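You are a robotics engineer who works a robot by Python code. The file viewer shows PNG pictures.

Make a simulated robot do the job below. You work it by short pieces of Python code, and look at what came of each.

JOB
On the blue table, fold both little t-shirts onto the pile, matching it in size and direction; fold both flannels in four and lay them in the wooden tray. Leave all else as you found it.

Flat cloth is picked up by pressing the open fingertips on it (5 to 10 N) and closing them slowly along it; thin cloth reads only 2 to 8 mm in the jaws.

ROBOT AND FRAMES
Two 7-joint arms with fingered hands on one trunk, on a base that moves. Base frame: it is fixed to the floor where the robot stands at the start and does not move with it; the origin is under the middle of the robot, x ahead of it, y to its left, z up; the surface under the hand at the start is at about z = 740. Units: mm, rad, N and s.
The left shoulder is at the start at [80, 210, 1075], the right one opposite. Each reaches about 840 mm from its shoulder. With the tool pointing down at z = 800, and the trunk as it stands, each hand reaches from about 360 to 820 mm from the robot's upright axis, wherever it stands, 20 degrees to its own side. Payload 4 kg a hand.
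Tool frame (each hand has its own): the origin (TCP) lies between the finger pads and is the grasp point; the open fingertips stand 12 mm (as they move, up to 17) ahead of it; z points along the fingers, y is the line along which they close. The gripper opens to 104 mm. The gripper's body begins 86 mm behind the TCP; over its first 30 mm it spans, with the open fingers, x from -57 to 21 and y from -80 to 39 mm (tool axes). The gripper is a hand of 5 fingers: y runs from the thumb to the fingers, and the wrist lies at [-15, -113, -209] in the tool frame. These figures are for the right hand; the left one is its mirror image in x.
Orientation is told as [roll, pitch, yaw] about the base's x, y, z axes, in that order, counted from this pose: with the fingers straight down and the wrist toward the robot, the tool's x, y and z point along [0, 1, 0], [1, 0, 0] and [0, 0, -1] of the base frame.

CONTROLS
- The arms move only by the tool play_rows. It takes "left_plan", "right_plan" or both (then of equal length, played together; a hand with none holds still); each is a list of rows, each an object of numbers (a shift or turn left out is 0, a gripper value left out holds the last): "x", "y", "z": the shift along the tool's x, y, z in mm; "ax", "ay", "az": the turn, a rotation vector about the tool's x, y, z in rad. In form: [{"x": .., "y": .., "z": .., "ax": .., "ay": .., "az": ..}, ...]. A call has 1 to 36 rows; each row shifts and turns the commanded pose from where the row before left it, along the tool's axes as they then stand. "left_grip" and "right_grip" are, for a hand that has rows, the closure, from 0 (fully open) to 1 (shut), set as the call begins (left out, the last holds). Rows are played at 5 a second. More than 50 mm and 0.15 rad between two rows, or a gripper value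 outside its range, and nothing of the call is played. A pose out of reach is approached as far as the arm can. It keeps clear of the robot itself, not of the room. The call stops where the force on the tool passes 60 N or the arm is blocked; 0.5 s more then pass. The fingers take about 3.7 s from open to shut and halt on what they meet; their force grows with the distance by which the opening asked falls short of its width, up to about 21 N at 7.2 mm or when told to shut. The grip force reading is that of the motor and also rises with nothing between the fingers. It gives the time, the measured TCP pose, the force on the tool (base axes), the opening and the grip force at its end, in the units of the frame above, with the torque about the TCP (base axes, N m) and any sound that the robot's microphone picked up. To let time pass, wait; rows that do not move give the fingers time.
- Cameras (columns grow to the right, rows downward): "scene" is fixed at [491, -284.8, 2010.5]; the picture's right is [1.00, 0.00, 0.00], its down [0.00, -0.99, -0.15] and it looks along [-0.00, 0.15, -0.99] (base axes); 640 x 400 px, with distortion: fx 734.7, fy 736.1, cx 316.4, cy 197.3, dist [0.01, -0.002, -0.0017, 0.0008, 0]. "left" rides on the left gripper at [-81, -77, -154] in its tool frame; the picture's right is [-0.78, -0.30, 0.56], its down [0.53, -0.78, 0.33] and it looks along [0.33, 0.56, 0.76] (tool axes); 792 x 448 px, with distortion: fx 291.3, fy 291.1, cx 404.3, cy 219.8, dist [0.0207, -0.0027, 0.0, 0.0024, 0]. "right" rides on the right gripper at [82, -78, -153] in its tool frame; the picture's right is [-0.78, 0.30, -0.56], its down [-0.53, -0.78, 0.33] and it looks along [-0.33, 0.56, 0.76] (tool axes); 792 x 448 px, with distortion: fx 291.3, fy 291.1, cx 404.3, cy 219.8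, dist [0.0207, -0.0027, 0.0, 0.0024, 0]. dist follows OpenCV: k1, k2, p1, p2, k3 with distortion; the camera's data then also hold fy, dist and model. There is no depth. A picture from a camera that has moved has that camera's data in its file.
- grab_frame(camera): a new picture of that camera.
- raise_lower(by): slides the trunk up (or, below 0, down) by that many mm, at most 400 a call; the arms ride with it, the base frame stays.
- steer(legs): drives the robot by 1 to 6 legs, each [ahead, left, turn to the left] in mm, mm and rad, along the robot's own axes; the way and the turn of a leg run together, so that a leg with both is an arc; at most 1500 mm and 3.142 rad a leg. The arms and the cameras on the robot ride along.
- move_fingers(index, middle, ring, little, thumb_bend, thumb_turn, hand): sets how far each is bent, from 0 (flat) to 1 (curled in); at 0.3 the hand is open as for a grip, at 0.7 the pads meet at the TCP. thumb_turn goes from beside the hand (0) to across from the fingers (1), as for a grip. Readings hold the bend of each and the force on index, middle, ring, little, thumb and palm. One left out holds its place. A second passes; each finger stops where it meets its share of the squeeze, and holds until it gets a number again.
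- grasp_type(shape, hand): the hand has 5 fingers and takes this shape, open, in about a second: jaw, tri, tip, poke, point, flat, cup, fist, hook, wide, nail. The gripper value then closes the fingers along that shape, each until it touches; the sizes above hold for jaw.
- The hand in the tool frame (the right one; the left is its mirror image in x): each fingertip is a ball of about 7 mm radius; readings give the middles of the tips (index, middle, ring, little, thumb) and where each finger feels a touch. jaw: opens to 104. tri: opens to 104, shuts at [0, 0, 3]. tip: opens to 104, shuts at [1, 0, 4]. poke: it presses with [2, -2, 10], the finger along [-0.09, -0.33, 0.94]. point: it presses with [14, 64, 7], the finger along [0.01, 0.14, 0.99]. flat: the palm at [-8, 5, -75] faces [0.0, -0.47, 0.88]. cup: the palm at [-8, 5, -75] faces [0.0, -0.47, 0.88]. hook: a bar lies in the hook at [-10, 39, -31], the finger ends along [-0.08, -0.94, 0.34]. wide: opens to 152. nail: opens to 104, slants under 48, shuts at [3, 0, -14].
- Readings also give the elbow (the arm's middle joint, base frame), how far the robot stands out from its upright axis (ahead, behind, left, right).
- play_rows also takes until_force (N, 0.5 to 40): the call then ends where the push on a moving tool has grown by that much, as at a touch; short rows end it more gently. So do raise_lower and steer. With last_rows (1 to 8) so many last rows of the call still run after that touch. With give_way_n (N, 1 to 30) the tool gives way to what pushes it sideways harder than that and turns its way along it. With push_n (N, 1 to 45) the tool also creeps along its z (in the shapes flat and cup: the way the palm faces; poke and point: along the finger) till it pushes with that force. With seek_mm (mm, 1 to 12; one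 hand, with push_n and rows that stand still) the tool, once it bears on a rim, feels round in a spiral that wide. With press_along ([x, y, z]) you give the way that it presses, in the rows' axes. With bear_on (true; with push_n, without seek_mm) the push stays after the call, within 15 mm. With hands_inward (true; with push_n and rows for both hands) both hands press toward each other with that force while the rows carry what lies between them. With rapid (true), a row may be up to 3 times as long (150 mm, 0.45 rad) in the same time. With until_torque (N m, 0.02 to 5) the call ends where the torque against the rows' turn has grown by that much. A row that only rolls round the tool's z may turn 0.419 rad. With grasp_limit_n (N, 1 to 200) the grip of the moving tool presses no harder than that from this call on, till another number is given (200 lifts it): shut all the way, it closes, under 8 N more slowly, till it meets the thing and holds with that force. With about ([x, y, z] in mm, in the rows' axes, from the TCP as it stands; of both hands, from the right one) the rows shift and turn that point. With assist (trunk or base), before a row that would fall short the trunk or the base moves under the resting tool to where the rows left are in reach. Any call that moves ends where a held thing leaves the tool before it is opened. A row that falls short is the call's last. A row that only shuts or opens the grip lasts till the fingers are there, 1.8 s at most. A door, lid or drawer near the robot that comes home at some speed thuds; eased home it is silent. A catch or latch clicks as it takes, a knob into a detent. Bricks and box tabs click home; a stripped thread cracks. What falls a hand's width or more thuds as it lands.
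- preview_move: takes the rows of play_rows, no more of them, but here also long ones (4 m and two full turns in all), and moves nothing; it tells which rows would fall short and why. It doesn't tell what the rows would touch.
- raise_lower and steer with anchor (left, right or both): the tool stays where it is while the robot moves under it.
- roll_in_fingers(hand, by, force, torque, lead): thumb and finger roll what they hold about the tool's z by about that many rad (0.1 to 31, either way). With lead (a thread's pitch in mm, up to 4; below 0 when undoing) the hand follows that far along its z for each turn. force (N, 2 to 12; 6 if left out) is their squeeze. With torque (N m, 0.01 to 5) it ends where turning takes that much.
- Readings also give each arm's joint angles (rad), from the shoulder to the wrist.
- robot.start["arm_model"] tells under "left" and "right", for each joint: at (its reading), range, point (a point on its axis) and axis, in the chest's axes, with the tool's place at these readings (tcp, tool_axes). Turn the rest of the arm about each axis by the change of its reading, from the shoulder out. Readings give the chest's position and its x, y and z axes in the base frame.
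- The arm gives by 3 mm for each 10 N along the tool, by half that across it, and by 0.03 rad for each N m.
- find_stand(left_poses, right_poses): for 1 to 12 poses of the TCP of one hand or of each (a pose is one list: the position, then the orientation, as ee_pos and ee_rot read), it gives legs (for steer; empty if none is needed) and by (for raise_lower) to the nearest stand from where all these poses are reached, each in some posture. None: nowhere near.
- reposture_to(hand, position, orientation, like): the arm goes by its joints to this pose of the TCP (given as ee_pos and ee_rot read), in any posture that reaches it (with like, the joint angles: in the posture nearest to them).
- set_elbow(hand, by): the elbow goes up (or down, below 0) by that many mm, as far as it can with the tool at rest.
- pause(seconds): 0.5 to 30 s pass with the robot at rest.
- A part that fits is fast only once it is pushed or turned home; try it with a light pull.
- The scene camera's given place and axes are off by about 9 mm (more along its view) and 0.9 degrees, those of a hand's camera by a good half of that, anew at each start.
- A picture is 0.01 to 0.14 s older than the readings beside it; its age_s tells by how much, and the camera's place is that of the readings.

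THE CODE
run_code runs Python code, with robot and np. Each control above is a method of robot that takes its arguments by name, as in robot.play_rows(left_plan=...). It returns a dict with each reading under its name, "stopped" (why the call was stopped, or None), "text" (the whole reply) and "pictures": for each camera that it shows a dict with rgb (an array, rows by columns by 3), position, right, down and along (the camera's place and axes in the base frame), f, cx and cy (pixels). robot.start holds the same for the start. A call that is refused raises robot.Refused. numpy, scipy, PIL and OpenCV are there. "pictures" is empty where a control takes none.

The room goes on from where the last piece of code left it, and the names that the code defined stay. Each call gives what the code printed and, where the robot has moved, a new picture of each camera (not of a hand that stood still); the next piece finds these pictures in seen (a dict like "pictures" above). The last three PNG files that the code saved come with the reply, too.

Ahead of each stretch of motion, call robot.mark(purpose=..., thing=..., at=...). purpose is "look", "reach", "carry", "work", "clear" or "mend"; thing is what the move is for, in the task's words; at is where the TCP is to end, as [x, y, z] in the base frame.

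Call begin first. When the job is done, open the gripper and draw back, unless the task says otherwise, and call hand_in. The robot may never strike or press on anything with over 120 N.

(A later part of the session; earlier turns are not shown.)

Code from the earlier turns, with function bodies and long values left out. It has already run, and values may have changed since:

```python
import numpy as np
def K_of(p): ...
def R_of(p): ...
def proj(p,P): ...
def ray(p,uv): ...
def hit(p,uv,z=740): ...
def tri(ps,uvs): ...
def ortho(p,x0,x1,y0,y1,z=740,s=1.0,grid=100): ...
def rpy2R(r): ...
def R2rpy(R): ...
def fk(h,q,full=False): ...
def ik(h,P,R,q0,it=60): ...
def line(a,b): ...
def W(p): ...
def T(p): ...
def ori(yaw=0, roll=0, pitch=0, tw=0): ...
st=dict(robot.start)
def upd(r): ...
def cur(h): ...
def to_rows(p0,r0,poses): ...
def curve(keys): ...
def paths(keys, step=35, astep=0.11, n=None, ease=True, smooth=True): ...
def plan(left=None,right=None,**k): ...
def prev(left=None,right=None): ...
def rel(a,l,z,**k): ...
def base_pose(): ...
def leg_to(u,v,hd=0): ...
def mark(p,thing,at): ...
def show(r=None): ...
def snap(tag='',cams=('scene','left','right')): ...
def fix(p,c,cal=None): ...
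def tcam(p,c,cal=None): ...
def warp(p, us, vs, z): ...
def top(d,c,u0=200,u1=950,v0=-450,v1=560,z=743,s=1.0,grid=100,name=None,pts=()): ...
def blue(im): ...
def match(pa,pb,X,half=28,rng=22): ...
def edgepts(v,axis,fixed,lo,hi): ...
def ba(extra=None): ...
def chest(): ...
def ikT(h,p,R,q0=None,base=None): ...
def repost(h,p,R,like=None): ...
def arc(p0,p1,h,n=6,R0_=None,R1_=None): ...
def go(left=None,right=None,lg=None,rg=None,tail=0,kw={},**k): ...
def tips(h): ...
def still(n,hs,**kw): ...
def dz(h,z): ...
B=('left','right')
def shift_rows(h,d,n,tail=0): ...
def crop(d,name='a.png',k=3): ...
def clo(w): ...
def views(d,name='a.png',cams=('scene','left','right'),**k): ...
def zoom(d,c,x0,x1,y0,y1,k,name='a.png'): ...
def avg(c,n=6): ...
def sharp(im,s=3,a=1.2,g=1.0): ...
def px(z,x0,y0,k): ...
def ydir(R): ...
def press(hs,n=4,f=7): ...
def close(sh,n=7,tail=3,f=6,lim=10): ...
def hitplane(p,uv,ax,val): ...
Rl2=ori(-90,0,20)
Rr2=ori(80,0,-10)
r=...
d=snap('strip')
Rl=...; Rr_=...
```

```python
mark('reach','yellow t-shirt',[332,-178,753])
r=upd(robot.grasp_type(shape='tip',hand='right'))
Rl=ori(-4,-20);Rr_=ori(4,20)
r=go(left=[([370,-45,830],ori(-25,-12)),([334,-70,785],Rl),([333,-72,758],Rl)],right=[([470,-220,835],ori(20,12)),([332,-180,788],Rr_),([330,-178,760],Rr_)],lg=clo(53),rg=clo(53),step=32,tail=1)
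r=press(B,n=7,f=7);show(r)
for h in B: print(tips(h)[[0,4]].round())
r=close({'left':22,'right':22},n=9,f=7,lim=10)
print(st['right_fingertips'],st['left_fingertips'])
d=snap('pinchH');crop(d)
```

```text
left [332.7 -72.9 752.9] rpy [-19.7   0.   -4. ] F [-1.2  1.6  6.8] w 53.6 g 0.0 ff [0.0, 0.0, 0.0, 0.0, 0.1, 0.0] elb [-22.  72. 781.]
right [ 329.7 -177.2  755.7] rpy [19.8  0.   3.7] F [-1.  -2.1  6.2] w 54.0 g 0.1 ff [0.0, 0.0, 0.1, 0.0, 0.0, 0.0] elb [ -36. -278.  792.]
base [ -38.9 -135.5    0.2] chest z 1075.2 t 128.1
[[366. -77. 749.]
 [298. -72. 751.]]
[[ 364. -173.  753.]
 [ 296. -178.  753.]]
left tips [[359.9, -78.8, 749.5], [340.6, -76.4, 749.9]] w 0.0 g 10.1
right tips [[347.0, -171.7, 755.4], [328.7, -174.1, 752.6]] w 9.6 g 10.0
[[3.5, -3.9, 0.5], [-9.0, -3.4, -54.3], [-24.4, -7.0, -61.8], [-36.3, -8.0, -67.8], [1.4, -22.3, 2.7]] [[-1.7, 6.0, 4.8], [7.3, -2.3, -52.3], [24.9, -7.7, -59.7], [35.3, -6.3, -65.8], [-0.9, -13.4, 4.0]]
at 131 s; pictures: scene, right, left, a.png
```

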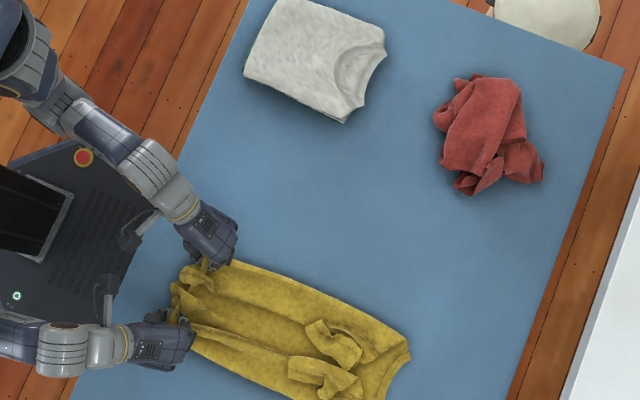

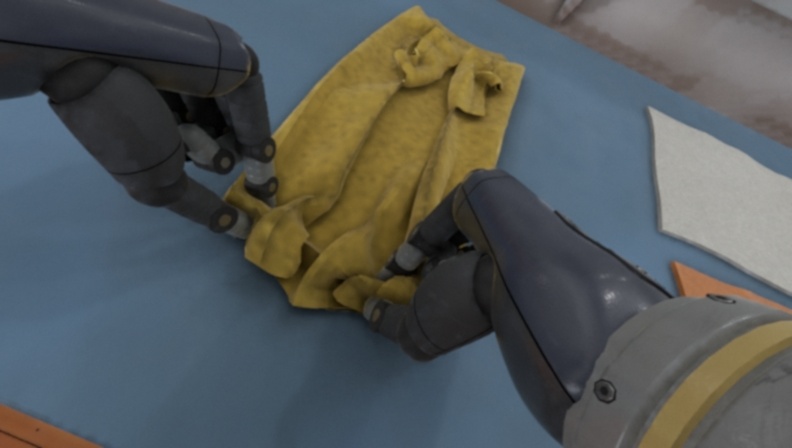

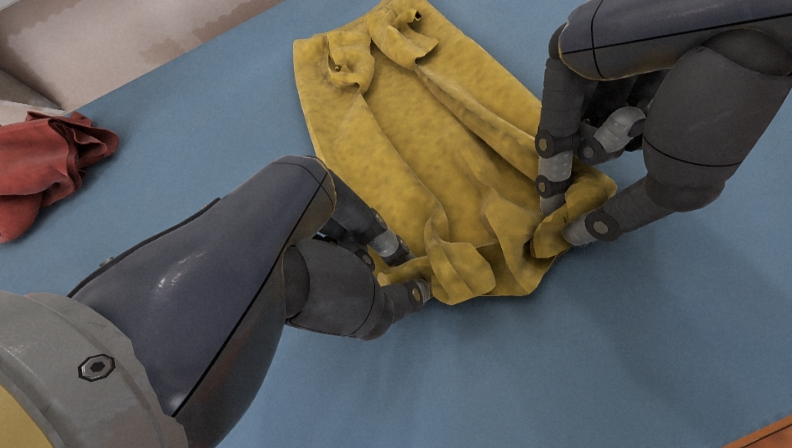

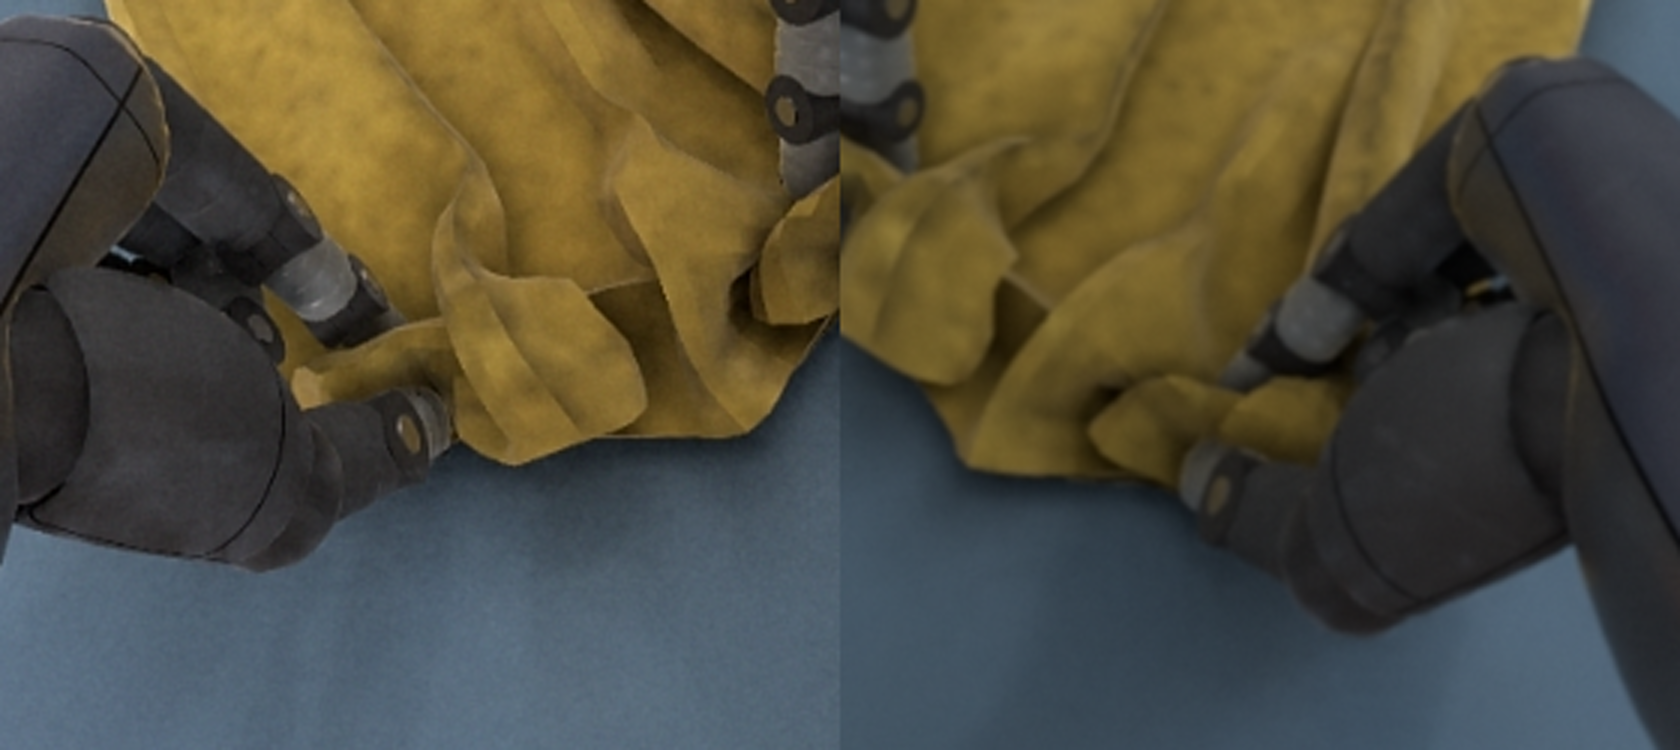

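```python
mark('work','yellow t-shirt',[678,-200,778])
r=go(left=[([362,-69,785],Rl),([410,-68,840],Rl),([500,-71,872],Rl)],right=[([368,-184,787],Rr_),([420,-190,840],Rr_),([510,-196,872],Rr_)],step=26);show(r)
d=snap('foldH1')
```

```text
left [499.8 -70.9 869.5] rpy [-19.8   0.2  -4.1] F [-0.3  1.4  1. ] w 0.0 g 9.4 ff [0.0, 0.1, 0.0, 0.0, 0.0, 0.0] elb [215. 103. 832.]
right [ 510.2 -195.7  871.2] rpy [20.  -0.1  4.1] F [-0.7 -0.4  2.5] w 1.9 g 10.2 ff [0.1, 0.1, 0.0, 0.1, 0.1, 0.1] elb [ 236. -460.  879.]
base [ -38.9 -135.5    0.2] chest z 1075.3 t 133.5
at 134 s; pictures: scene, right, left
```

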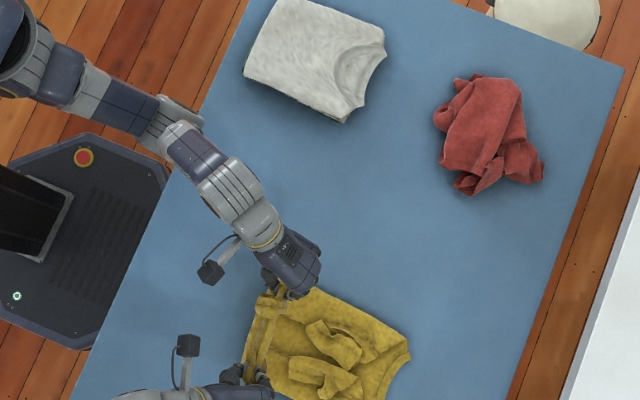

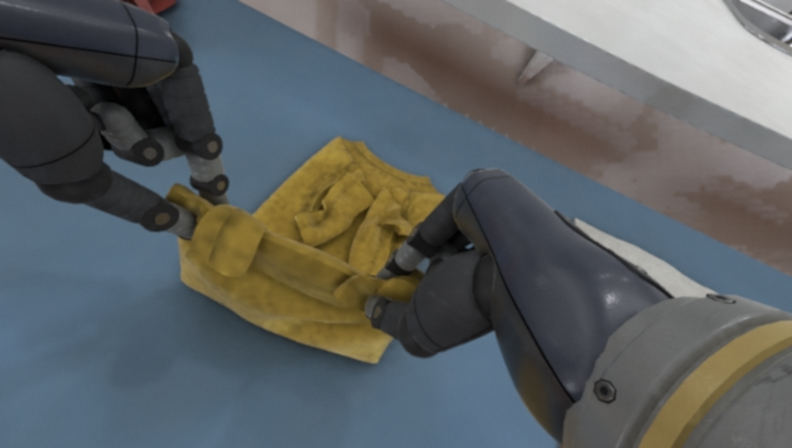

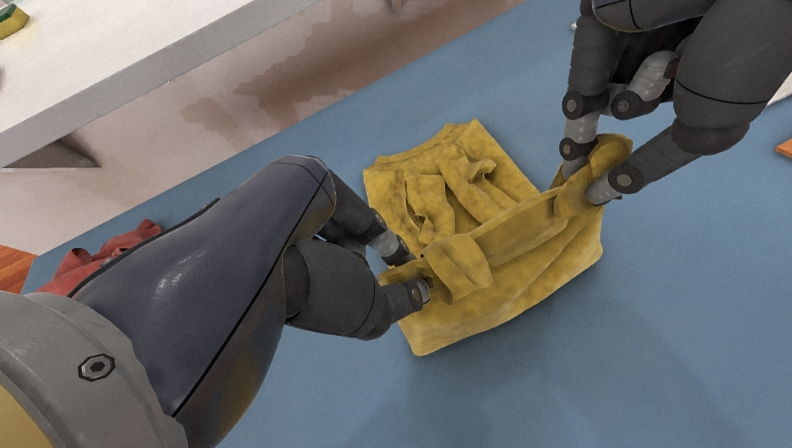

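```python
r=go(left=[([580,-74,858],Rl),([640,-77,820],ori(-4,-20,-5)),([668,-78,782],ori(-4,-20,-8))],right=[([590,-199,858],Rr_),([650,-202,820],ori(4,20,-5)),([678,-203,782],ori(4,20,-8))],step=24);show(r)
d=snap('foldH2');views(d,z=752,u0=450,u1=780,v0=-280,v1=0,s=2,grid=50)
```

```text
left [669.5 -77.3 782.3] rpy [-20.5   8.   -4. ] F [ 0.5 -0.1  1.2] w 0.0 g 10.1 ff [0.0, 0.1, 0.0, 0.0, 0.0, 0.0] elb [299.  76. 922.]
right [ 678.3 -202.7  781.8] rpy [20.2  7.8  4.3] F [-1.4 -3.   1.2] w 1.9 g 9.8 ff [0.0, 0.1, 0.1, 0.0, 0.0, 0.1] elb [ 311. -389.  952.]
base [ -38.9 -135.5    0.2] chest z 1074.8 t 136.2
at 136 s; pictures: scene, right, left, a.png
```

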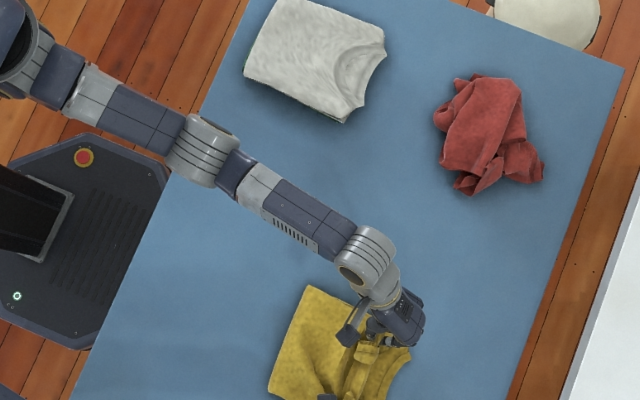

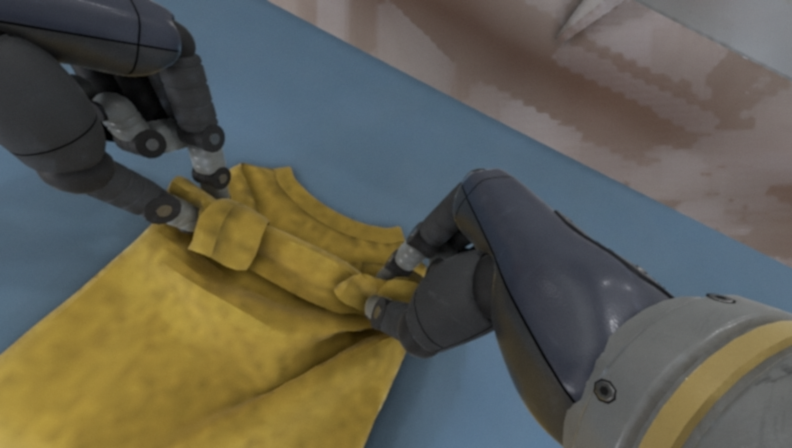

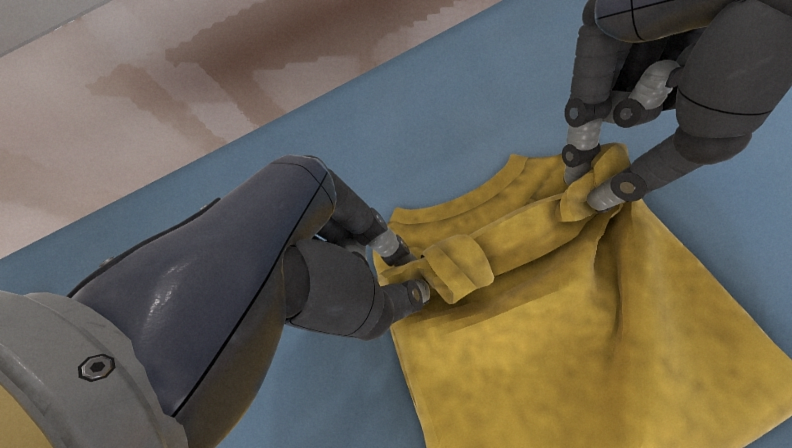

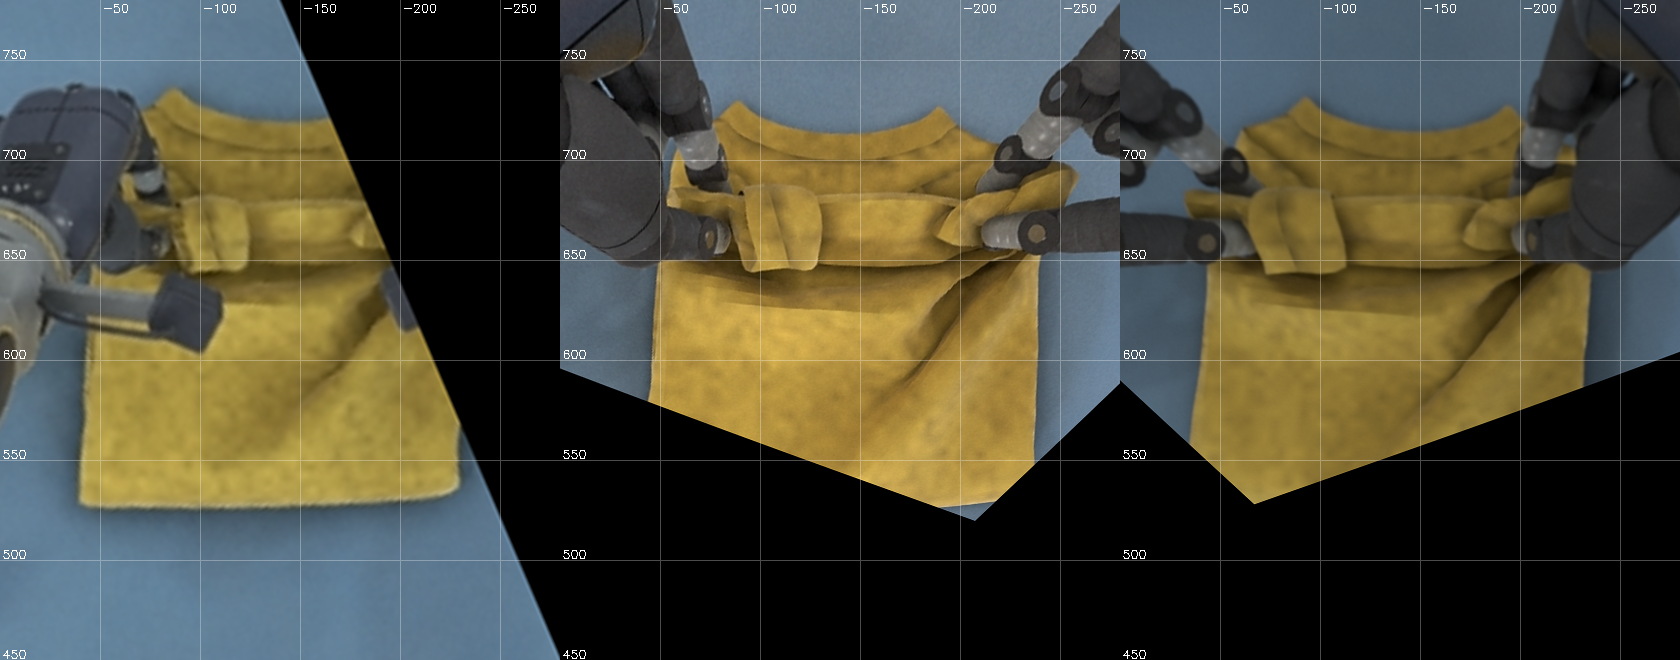

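```python
Rl=ori(-4,-20,-8);Rr_=ori(4,20,-8)
r=go(left=[([656,-78,768],Rl)],right=[([660,-202,768],Rr_)],n=3)
mark('clear','yellow t-shirt',[690,-215,830])
r=still(4,B,left_grip=clo(28),right_grip=clo(28))
r=go(left=[([686,-78,772],ori(-4,-20,0)),([700,-72,790],ori(-4,-20,5)),([650,20,850],ori(-20,-15,0))],right=[([690,-202,772],ori(4,20,0)),([704,-208,790],ori(4,20,5)),([650,-290,850],ori(20,15,0))],step=24);show(r)
d=snap('pack');views(d,z=752,u0=450,u1=780,v0=-280,v1=0,s=2,grid=50)
```

```text
left [649.6  20.7 851.3] rpy [-14.6   0.2 -19.7] F [-0.8  0.4 -0.2] w 29.2 g 0.0 ff [0.0, 0.0, 0.0, 0.0, 0.1, 0.0] elb [293. 135. 921.]
right [ 650.2 -289.9  849.6] rpy [15.   0.  19.8] F [ 0.4 -1.6  1. ] w 27.0 g 0.1 ff [0.0, 0.0, 0.1, 0.0, 0.0, 0.1] elb [ 289. -458.  947.]
base [ -38.9 -135.5    0.2] chest z 1074.4 t 142.4
at 142 s; pictures: scene, right, left, a.png
```

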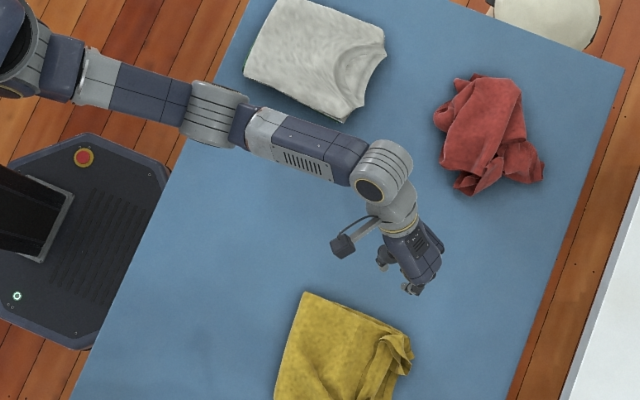

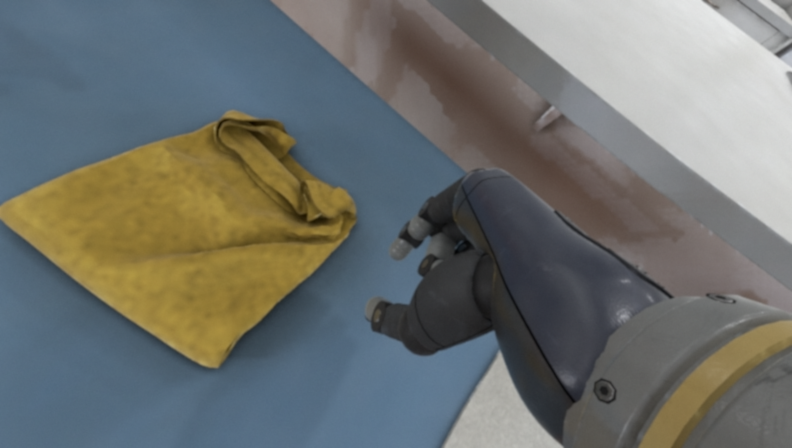

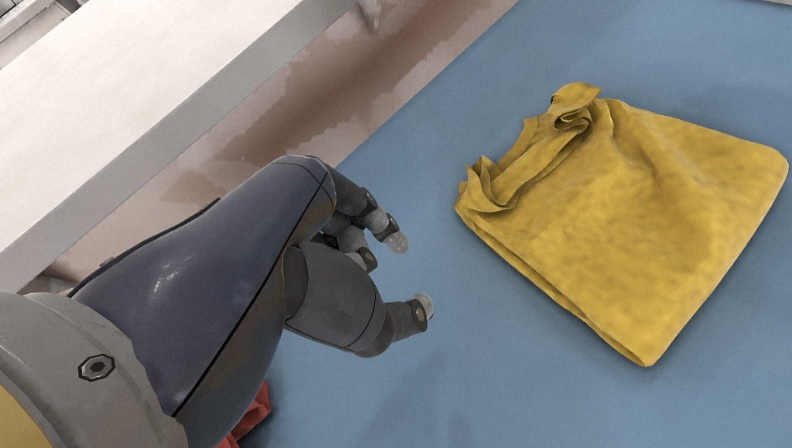

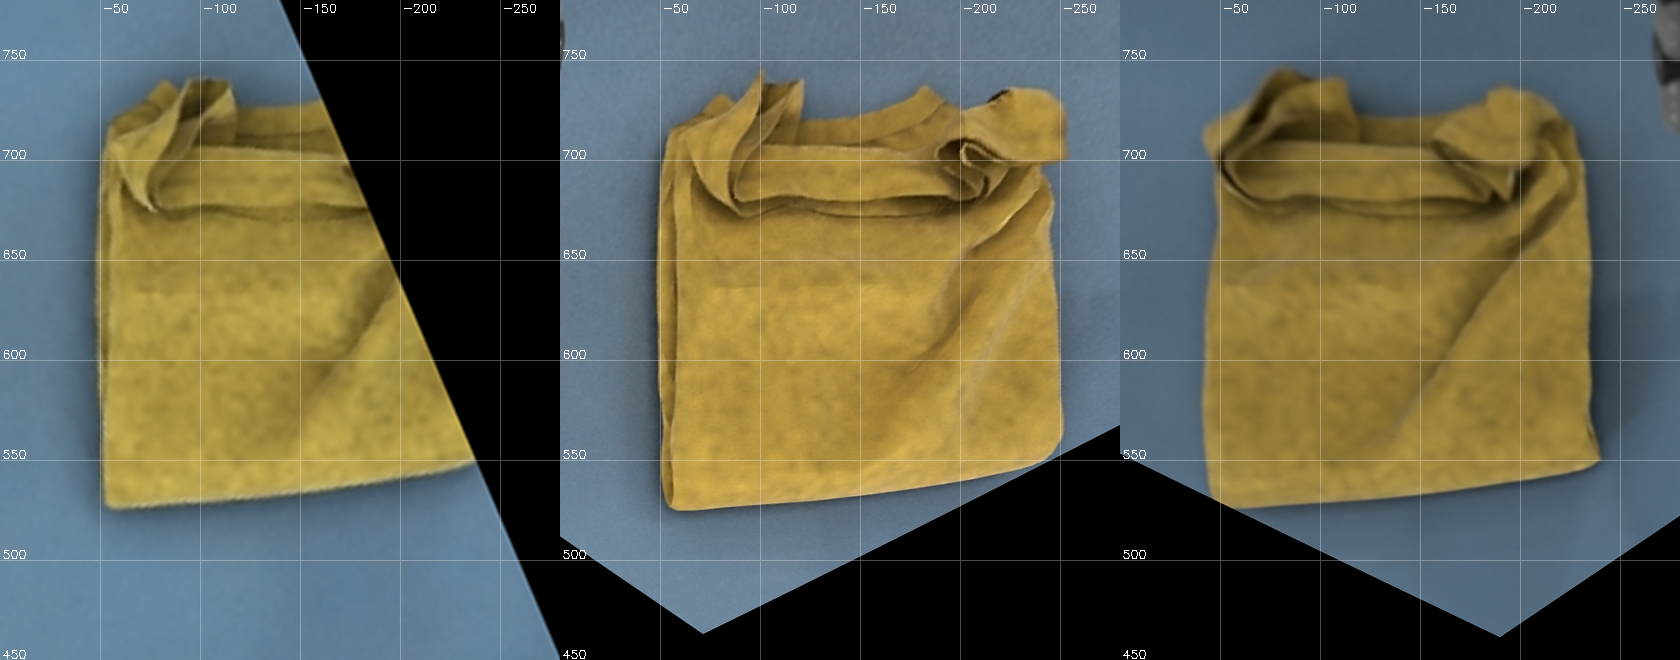

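```python
def swivel(p0,p1,y0,y1,n=8): return [(np.array(p0)+(np.array(p1)-p0)*k/n,ori(y0+(y1-y0)*k/n)) for k in range(n+1)]
for y0,p1 in((-100,[520,70,762]),(-110,[520,70,762]),(-120,[520,70,762]),(-110,[480,70,762])):
    Lk=[([630,-100,820],ori(y0*.6))]+swivel([622,-146,762],p1,y0,y0+180)
    print(y0,p1,prev(Lk,[([600,-420,860],ori(20))]*10).split('left fingertips')[0])
    q=st['left_joint angles']
    for p,R in Lk[1::2]:
        q,e1,e2,pts=ikT('left',p,R,q);print('   ',q.round(2),round(e1),pts[3].round())
```

```text
-100 [520, 70, 762] left hand would fall short: row 2, 3 (row 2: joint 4 at its end (1 is at the shoulder); short by 28.0 mm and 0.262 rad; another posture of the arm reaches the last pose; with assist the robot looks for a place from which the rows are in reach)

    [-0.24  1.57 -0.34  0.05  1.02 -1.36 -1.78] 135 [ 335.   12. 1054.]
    [ 0.09  0.95 -0.5   0.94  0.8  -1.28 -0.65] 0 [273. 108. 884.]
    [ 0.19  0.72 -0.6   1.37  0.24 -1.34  0.26] 0 [223. 122. 838.]
    [-0.02  0.65 -0.39  1.42 -0.3  -1.65  0.91] 0 [210.  81. 824.]
    [-0.54  0.79  0.5   1.22 -1.03 -1.77  1.25] 0 [210. -36. 851.]
-110 [520, 70, 762] left hand would fall short: row 2, 3 (row 2: joint 4 at its end (1 is at the shoulder); short by 41.0 mm and 0.419 rad; another posture of the arm reaches the last pose; with assist the robot looks for a place from which the rows are in reach)

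    [-0.29  1.68 -0.35  0.05  1.01 -1.41 -1.99] 210 [ 332.   -1. 1088.]
    [ 0.08  1.   -0.48  0.83  0.89 -1.33 -0.87] 0 [284. 104. 898.]
    [ 0.23  0.74 -0.61  1.35  0.39 -1.31  0.06] 0 [225. 131. 841.]
    [ 0.11  0.64 -0.51  1.47 -0.16 -1.58  0.78] 0 [205. 104. 823.]
    [-0.38  0.69  0.21  1.32 -0.8  -1.79  1.16] 0 [204.   7. 831.]
-120 [520, 70, 762] left hand would fall short: row 2, 3 (row 2: joint 4 at its end (1 is at the shoulder); short by 53.0 mm and 0.593 rad; another posture of the arm reaches the last pose; with assist the robot looks for a place from which the rows are in reach)

    [-0.33  1.75 -0.37  0.05  0.99 -1.47 -2.17] 253 [ 327.  -13. 1109.]
    [ 0.05  1.07 -0.46  0.68  0.97 -1.39 -1.09] 0 [296.  98. 915.]
    [ 0.27  0.77 -0.62  1.31  0.54 -1.3  -0.14] 0 [229. 140. 847.]
    [ 0.22  0.64 -0.6   1.51 -0.03 -1.51  0.63] 0 [201. 123. 823.]
    [-0.19  0.63 -0.07  1.41 -0.6  -1.79  1.09] 0 [200.  47. 820.]
-110 [480, 70, 762] left hand would fall short: row 2, 3 (row 2: joint 4 at its end (1 is at the shoulder); short by 41.0 mm and 0.419 rad; another posture of the arm reaches the last pose; with assist the robot looks for a place from which the rows are in reach)

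    [-0.29  1.68 -0.35  0.05  1.01 -1.41 -1.99] 210 [ 332.   -1. 1088.]
    [ 0.1   0.97 -0.5   0.89  0.89 -1.35 -0.84] 0 [278. 109. 890.]
    [ 0.26  0.69 -0.63  1.44  0.37 -1.35  0.08] 0 [211. 134. 832.]
    [ 0.11  0.56 -0.51  1.6  -0.2  -1.63  0.76] 0 [183. 102. 810.]
    [-0.5   0.59  0.33  1.5  -0.86 -1.83  1.11] 0 [172.  -3. 815.]
at 142 s; pictures: scene
```

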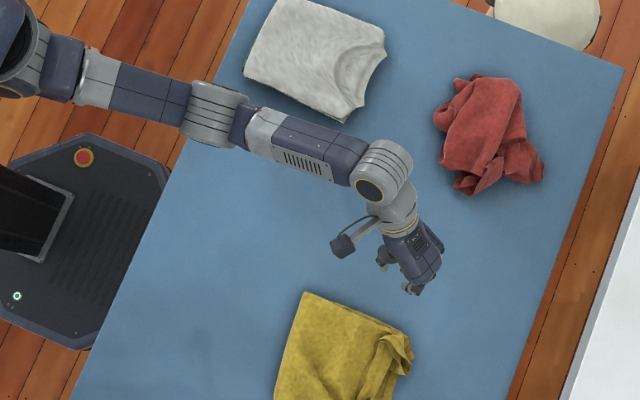

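```python
for y0,p1 in((-72,[500,80,762]),(-80,[500,80,762]),(-72,[470,80,762])):
    Lk=[([630,-100,820],ori(y0*.6))]+swivel([618,-144,762],p1,y0,y0+180)
    print(y0,p1,prev(Lk,[([600,-420,860],ori(20))]*10).split('left fingertips')[0])
    q=st['left_joint angles']
    for p,R in Lk[1::2]:
        q,e1,e2,pts=ikT('left',p,R,q);print('   ',q.round(2),round(e1),pts[3].round())
print('right, base at v=170')
for y0 in(-50,-70):
    q=st['right_joint angles']
    for p,R in swivel([622,-146,762],[500,60,762],y0,y0+180)[::2]:
        q,e1,e2,pts=ikT('right',p,R,q,base=(-40,170,0));print('   ',q.round(2),round(e1),pts[3].round())
```

```text
-72 [500, 80, 762] every row is in reach

    [-0.09  1.18 -0.45  0.46  0.97 -1.25 -1.05] 0 [313.  61. 943.]
    [ 0.13  0.84 -0.63  1.19  0.47 -1.24  0.01] 0 [251. 115. 861.]
    [ 0.06  0.71 -0.58  1.38 -0.09 -1.53  0.79] 0 [224.  98. 836.]
    [-0.36  0.71  0.05  1.27 -0.69 -1.8   1.2 ] 0 [210.  11. 833.]
    [-0.71  1.13  1.18  1.04 -1.64 -1.69  1.61] 0 [ 233. -112.  939.]
-80 [500, 80, 762] every row is in reach

    [-0.13  1.28 -0.41  0.26  1.   -1.28 -1.27] 0 [323.  47. 969.]
    [ 0.14  0.85 -0.6   1.15  0.57 -1.24 -0.17] 0 [254. 116. 864.]
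    [ 0.11  0.7  -0.6   1.41 -0.   -1.48  0.65] 0 [220. 108. 834.]
    [-0.25  0.67 -0.11  1.35 -0.57 -1.78  1.12] 0 [207.  36. 826.]
    [-0.73  1.03  1.06  1.12 -1.51 -1.68  1.46] 0 [ 219. -105.  912.]
-72 [470, 80, 762] every row is in reach

    [-0.09  1.18 -0.45  0.46  0.97 -1.25 -1.05] 0 [313.  61. 943.]
    [ 0.14  0.82 -0.63  1.23  0.46 -1.26  0.02] 0 [246. 116. 857.]
    [ 0.06  0.67 -0.58  1.45 -0.11 -1.56  0.78] 0 [214.  98. 828.]
    [-0.44  0.65  0.13  1.38 -0.75 -1.82  1.16] 0 [191.   4. 823.]
    [-0.83  1.13  1.3   1.2  -1.71 -1.64  1.55] 0 [ 210. -135.  941.]
right, base at v=170
    [ 0.46  1.03 -0.93  0.99  0.18 -1.45  1.15] 0 [ 259. -164.  912.]
    [ 0.71  0.93 -1.05  1.3   0.54 -1.21  0.43] 0 [ 208. -205.  890.]
    [ 0.77  1.   -1.12  1.24  1.15 -1.16 -0.45] 0 [ 206. -223.  906.]
    [ 0.59  1.13 -1.16  0.98  1.59 -1.41 -1.24] 0 [ 253. -203.  942.]
    [ 0.28  1.28 -1.3   0.66  1.79 -1.72 -1.9 ] 0 [ 309. -137.  985.]
    [ 0.31  1.1  -0.85  0.78  0.1  -1.59  1.44] 0 [ 285. -132.  929.]
    [ 0.6   0.92 -1.02  1.29  0.3  -1.37  0.82] 0 [ 222. -184.  886.]
    [ 0.77  0.93 -1.13  1.39  0.82 -1.16  0.03] 0 [ 196. -216.  890.]
    [ 0.7   1.04 -1.17  1.2   1.4  -1.25 -0.83] 0 [ 224. -217.  919.]
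    [ 0.44  1.2  -1.25  0.9   1.73 -1.55 -1.53] 0 [ 283. -173.  961.]
at 142 s; pictures: scene
```

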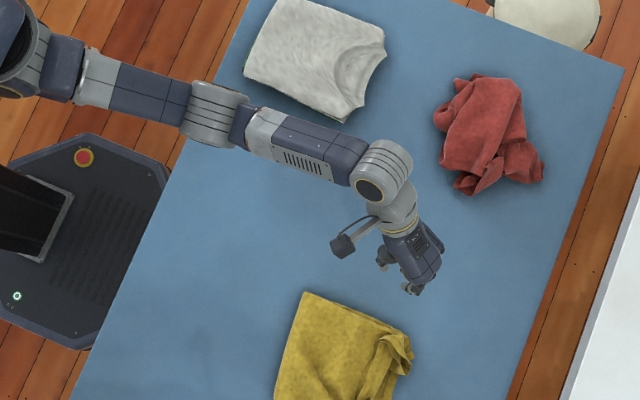

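```python
mark('reach','yellow t-shirt',[620,-146,765])
r=upd(robot.steer(legs=[leg_to(-40,185)]));show(r)
r=upd(robot.grasp_type(shape='jaw',hand='right'))
Rr_=ori(-70)
Lk=[([620,330,860],ori(-15,-10)),([590,320,860],ori(-10,-10)),([590,320,860],ori(-10,-10))]
r=go(right=[([625,-110,830],ori(-45)),([618,-150,795],Rr_),([618,-150,772],Rr_)],step=35,astep=.13)
r=still(6,['right'],push_n=5);show(r);print(tips('right').round())
d=snap('sw0')
```

```text
left [650.2 332.1 850.9] rpy [-14.8   0.2 -20. ] F [ 0.2 -0.   0.9] w 29.2 g 0.0 ff [0.0, 0.0, 0.0, 0.0, 0.1, 0.0] elb [293. 448. 921.]
right [648.6  21.3 849.8] rpy [15.   0.  19.5] F [1.2 0.2 3. ] w 27.0 g 0.1 ff [0.0, 0.0, 0.0, 0.0, 0.0, 0.0] elb [ 286. -145.  947.]
base [-38.6 179.4  -0.4] chest z 1074.4 t 145.1
left [650.1 332.1 851. ] rpy [-14.8   0.2 -20. ] F [0.3 0.1 0.9] w 29.2 g 0.1 ff [0.1, 0.0, 0.0, 0.1, 0.1, 0.0] elb [294. 449. 921.]
right [ 618.  -149.8  766. ] rpy [  0.1  -0.2 -70.2] F [-0.6 -1.1  1.9] w 96.6 g 0.1 ff [0.1, 0.1, 0.0, 0.1, 0.0, 0.0] elb [ 279. -137.  928.]
base [-38.6 179.4  -0.4] chest z 1074.0 t 151.9
[[ 644. -203.  764.]
 [ 627. -209.  762.]
 [ 612. -216.  765.]
 [ 597. -218.  785.]
 [ 597.  -93.  764.]]
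at 153 s; pictures: scene, right, left
```

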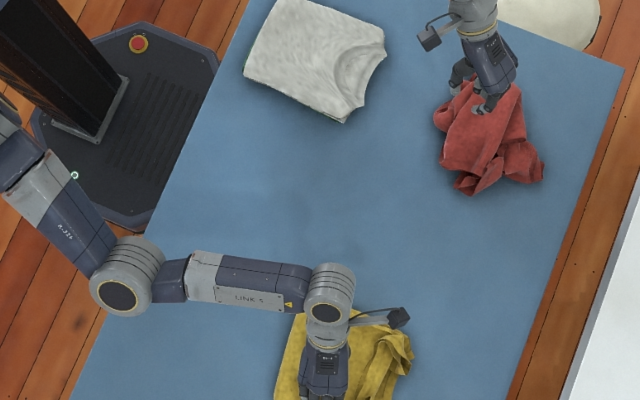

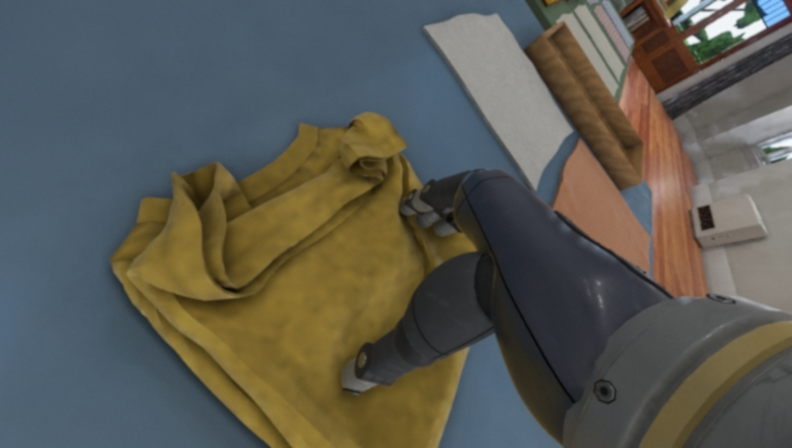

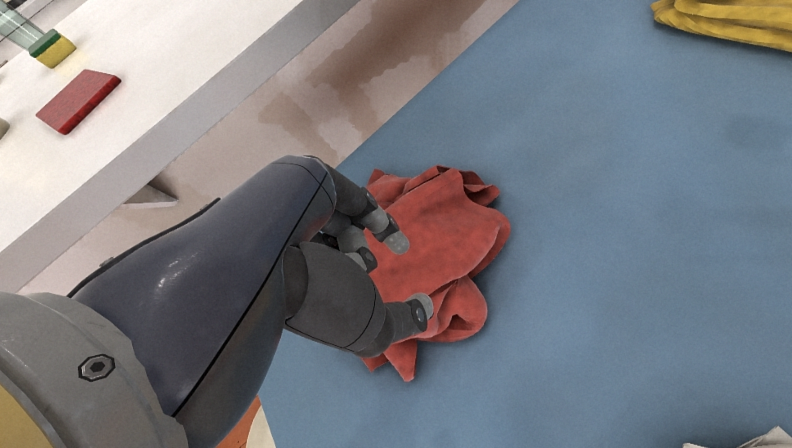

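```python
r=go(right=dz('right',760),n=2)
r=still(4,['right'],push_n=5);show(r)
mark('work','yellow t-shirt',[490,70,758])
p0,_=cur('right');SW=swivel(p0,[490,70,p0[2]],-70,110,n=9)
r=go(right=SW[1:4],astep=.11,kw=dict(push_n=5));show(r)
d=snap('sw1');views(d,z=752,u0=400,u1=780,v0=-280,v1=120,s=2,grid=50,cams=('scene','left'))
```

```text
left [650.  332.1 851.2] rpy [-14.8   0.2 -20. ] F [ 0.2 -0.   0.9] w 29.2 g 0.1 ff [0.0, 0.1, 0.0, 0.0, 0.1, 0.0] elb [294. 449. 921.]
right [ 618.1 -150.1  760.8] rpy [  0.1  -0.5 -70.2] F [-0.1 -1.3  5.4] w 92.1 g 0.1 ff [0.0, 0.0, 0.1, 0.0, 0.0, 0.1] elb [ 279. -136.  926.]
base [-38.6 179.4  -0.5] chest z 1074.1 t 157.5
left [650.  332.1 851.2] rpy [-14.8   0.2 -20. ] F [ 0.1 -0.1  0.8] w 29.2 g 0.0 ff [0.1, 0.0, 0.1, 0.0, 0.0, 0.0] elb [294. 449. 921.]
right [575.2 -77.  760.1] rpy [  0.3   0.1 -10. ] F [ 1.1 -1.1  2.7] w 91.4 g 0.0 ff [0.1, 0.0, 0.1, 0.0, 0.1, 0.0] elb [ 198. -184.  870.]
base [-38.6 179.4  -0.4] chest z 1074.1 t 160.6
at 162 s; pictures: scene, right, a.png
```

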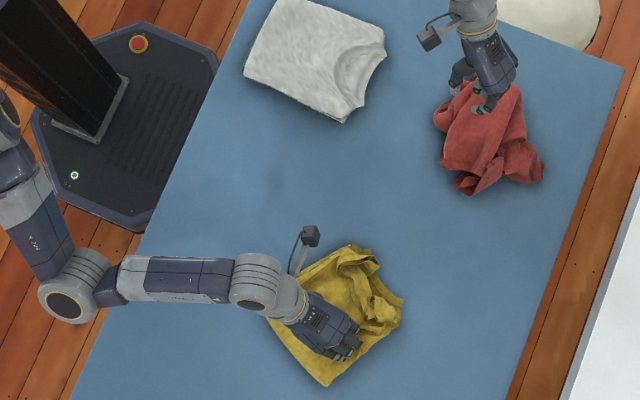

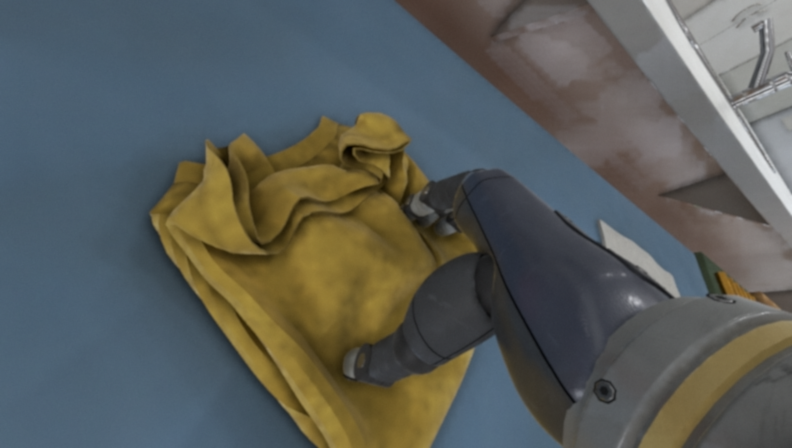

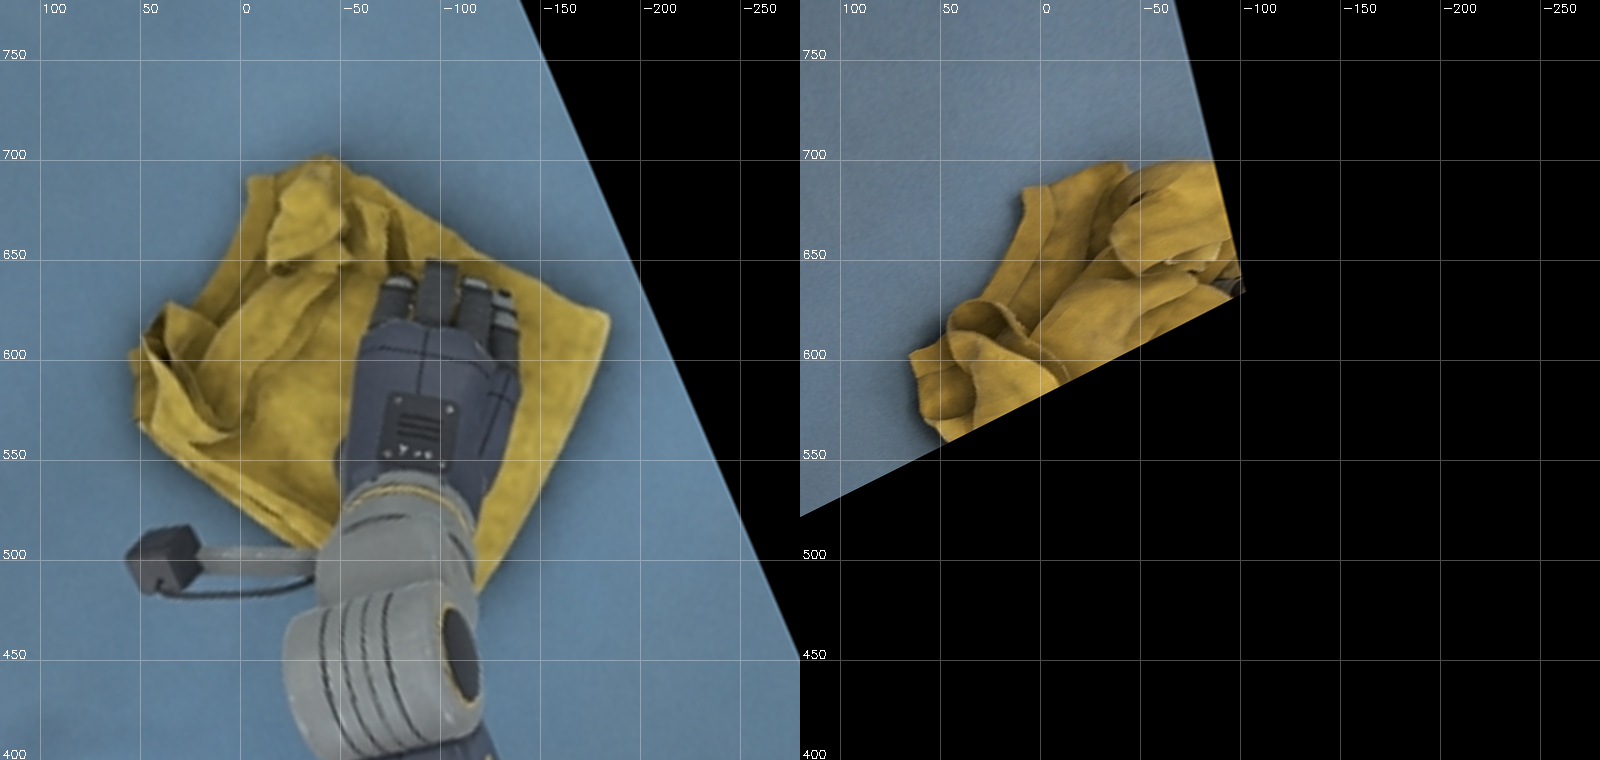

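```python
z=cur('right')[0][2]
r=go(right=[([545,-76,z],ori(20)),([510,-68,z],ori(50)),([498,-35,z],ori(80)),([495,15,z],ori(106)),([495,45,z],ori(109))],astep=.11,step=25,kw=dict(push_n=5));show(r)
d=snap('sw2');views(d,z=752,u0=330,u1=680,v0=-120,v1=220,s=2,grid=50,cams=('scene','left','right'))
```

```text
left [650.  331.9 851.2] rpy [-14.8   0.2 -20. ] F [0.2 0.1 0.9] w 29.2 g 0.1 ff [0.0, 0.0, 0.0, 0.1, 0.1, 0.0] elb [294. 449. 921.]
right [494.2  45.  760.7] rpy [  0.1  -0.6 109.1] F [-0.9 -2.8  4.3] w 90.3 g 0.0 ff [0.0, 0.0, 0.0, 0.0, 0.1, 0.0] elb [ 264. -158.  922.]
base [-38.6 179.4  -0.4] chest z 1074.0 t 169.4
at 171 s; pictures: scene, right
```

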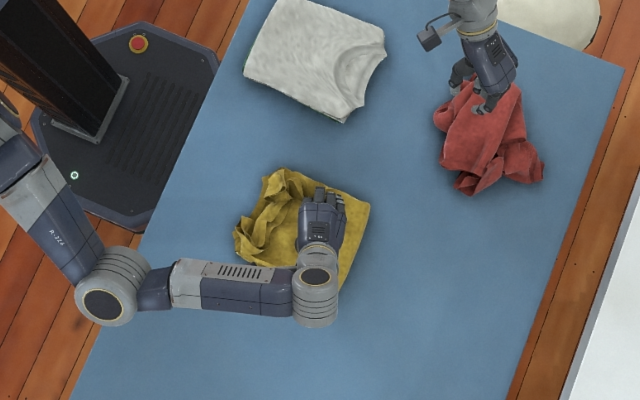

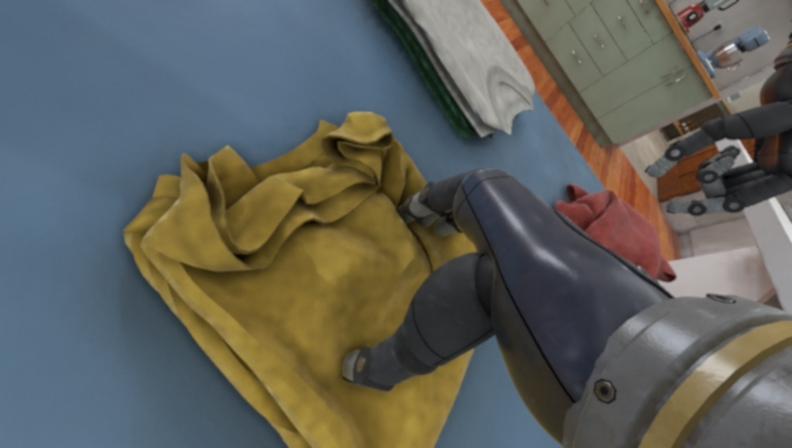

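```python
mark('reach','yellow t-shirt',[565,-15,810])
r=go(right=[([495,43,795],ori(105)),([520,-10,820],ori(60,8))],astep=.14)
r=upd(robot.grasp_type(shape='tip',hand='right'))
r=go(left=[([610,230,850],ori(-12,-18)),([565,125,815],ori(-4,-20))],right=[([545,-25,820],ori(30,15)),([570,-30,815],ori(4,20))],lg=clo(46),rg=clo(46),astep=.14);show(r)
d=snap('hovP');views(d,z=755,u0=330,u1=640,v0=-90,v1=190,s=2.2,grid=20)
```

```text
left [564.4 124.9 814.7] rpy [-20.   -0.2  -4.3] F [0.1 0.7 0.9] w 46.6 g 0.0 ff [0.0, 0.0, 0.0, 0.0, 0.0, 0.1] elb [243. 367. 852.]
right [569.6 -29.8 815. ] rpy [20.3  0.1  4. ] F [ 1.8 -1.7  1.7] w 47.0 g 0.0 ff [0.0, 0.0, 0.1, 0.0, 0.0, 0.1] elb [ 198. -195.  879.]
base [-38.6 179.4  -0.4] chest z 1074.1 t 177.8
at 178 s; pictures: scene, right, left, a.png
```

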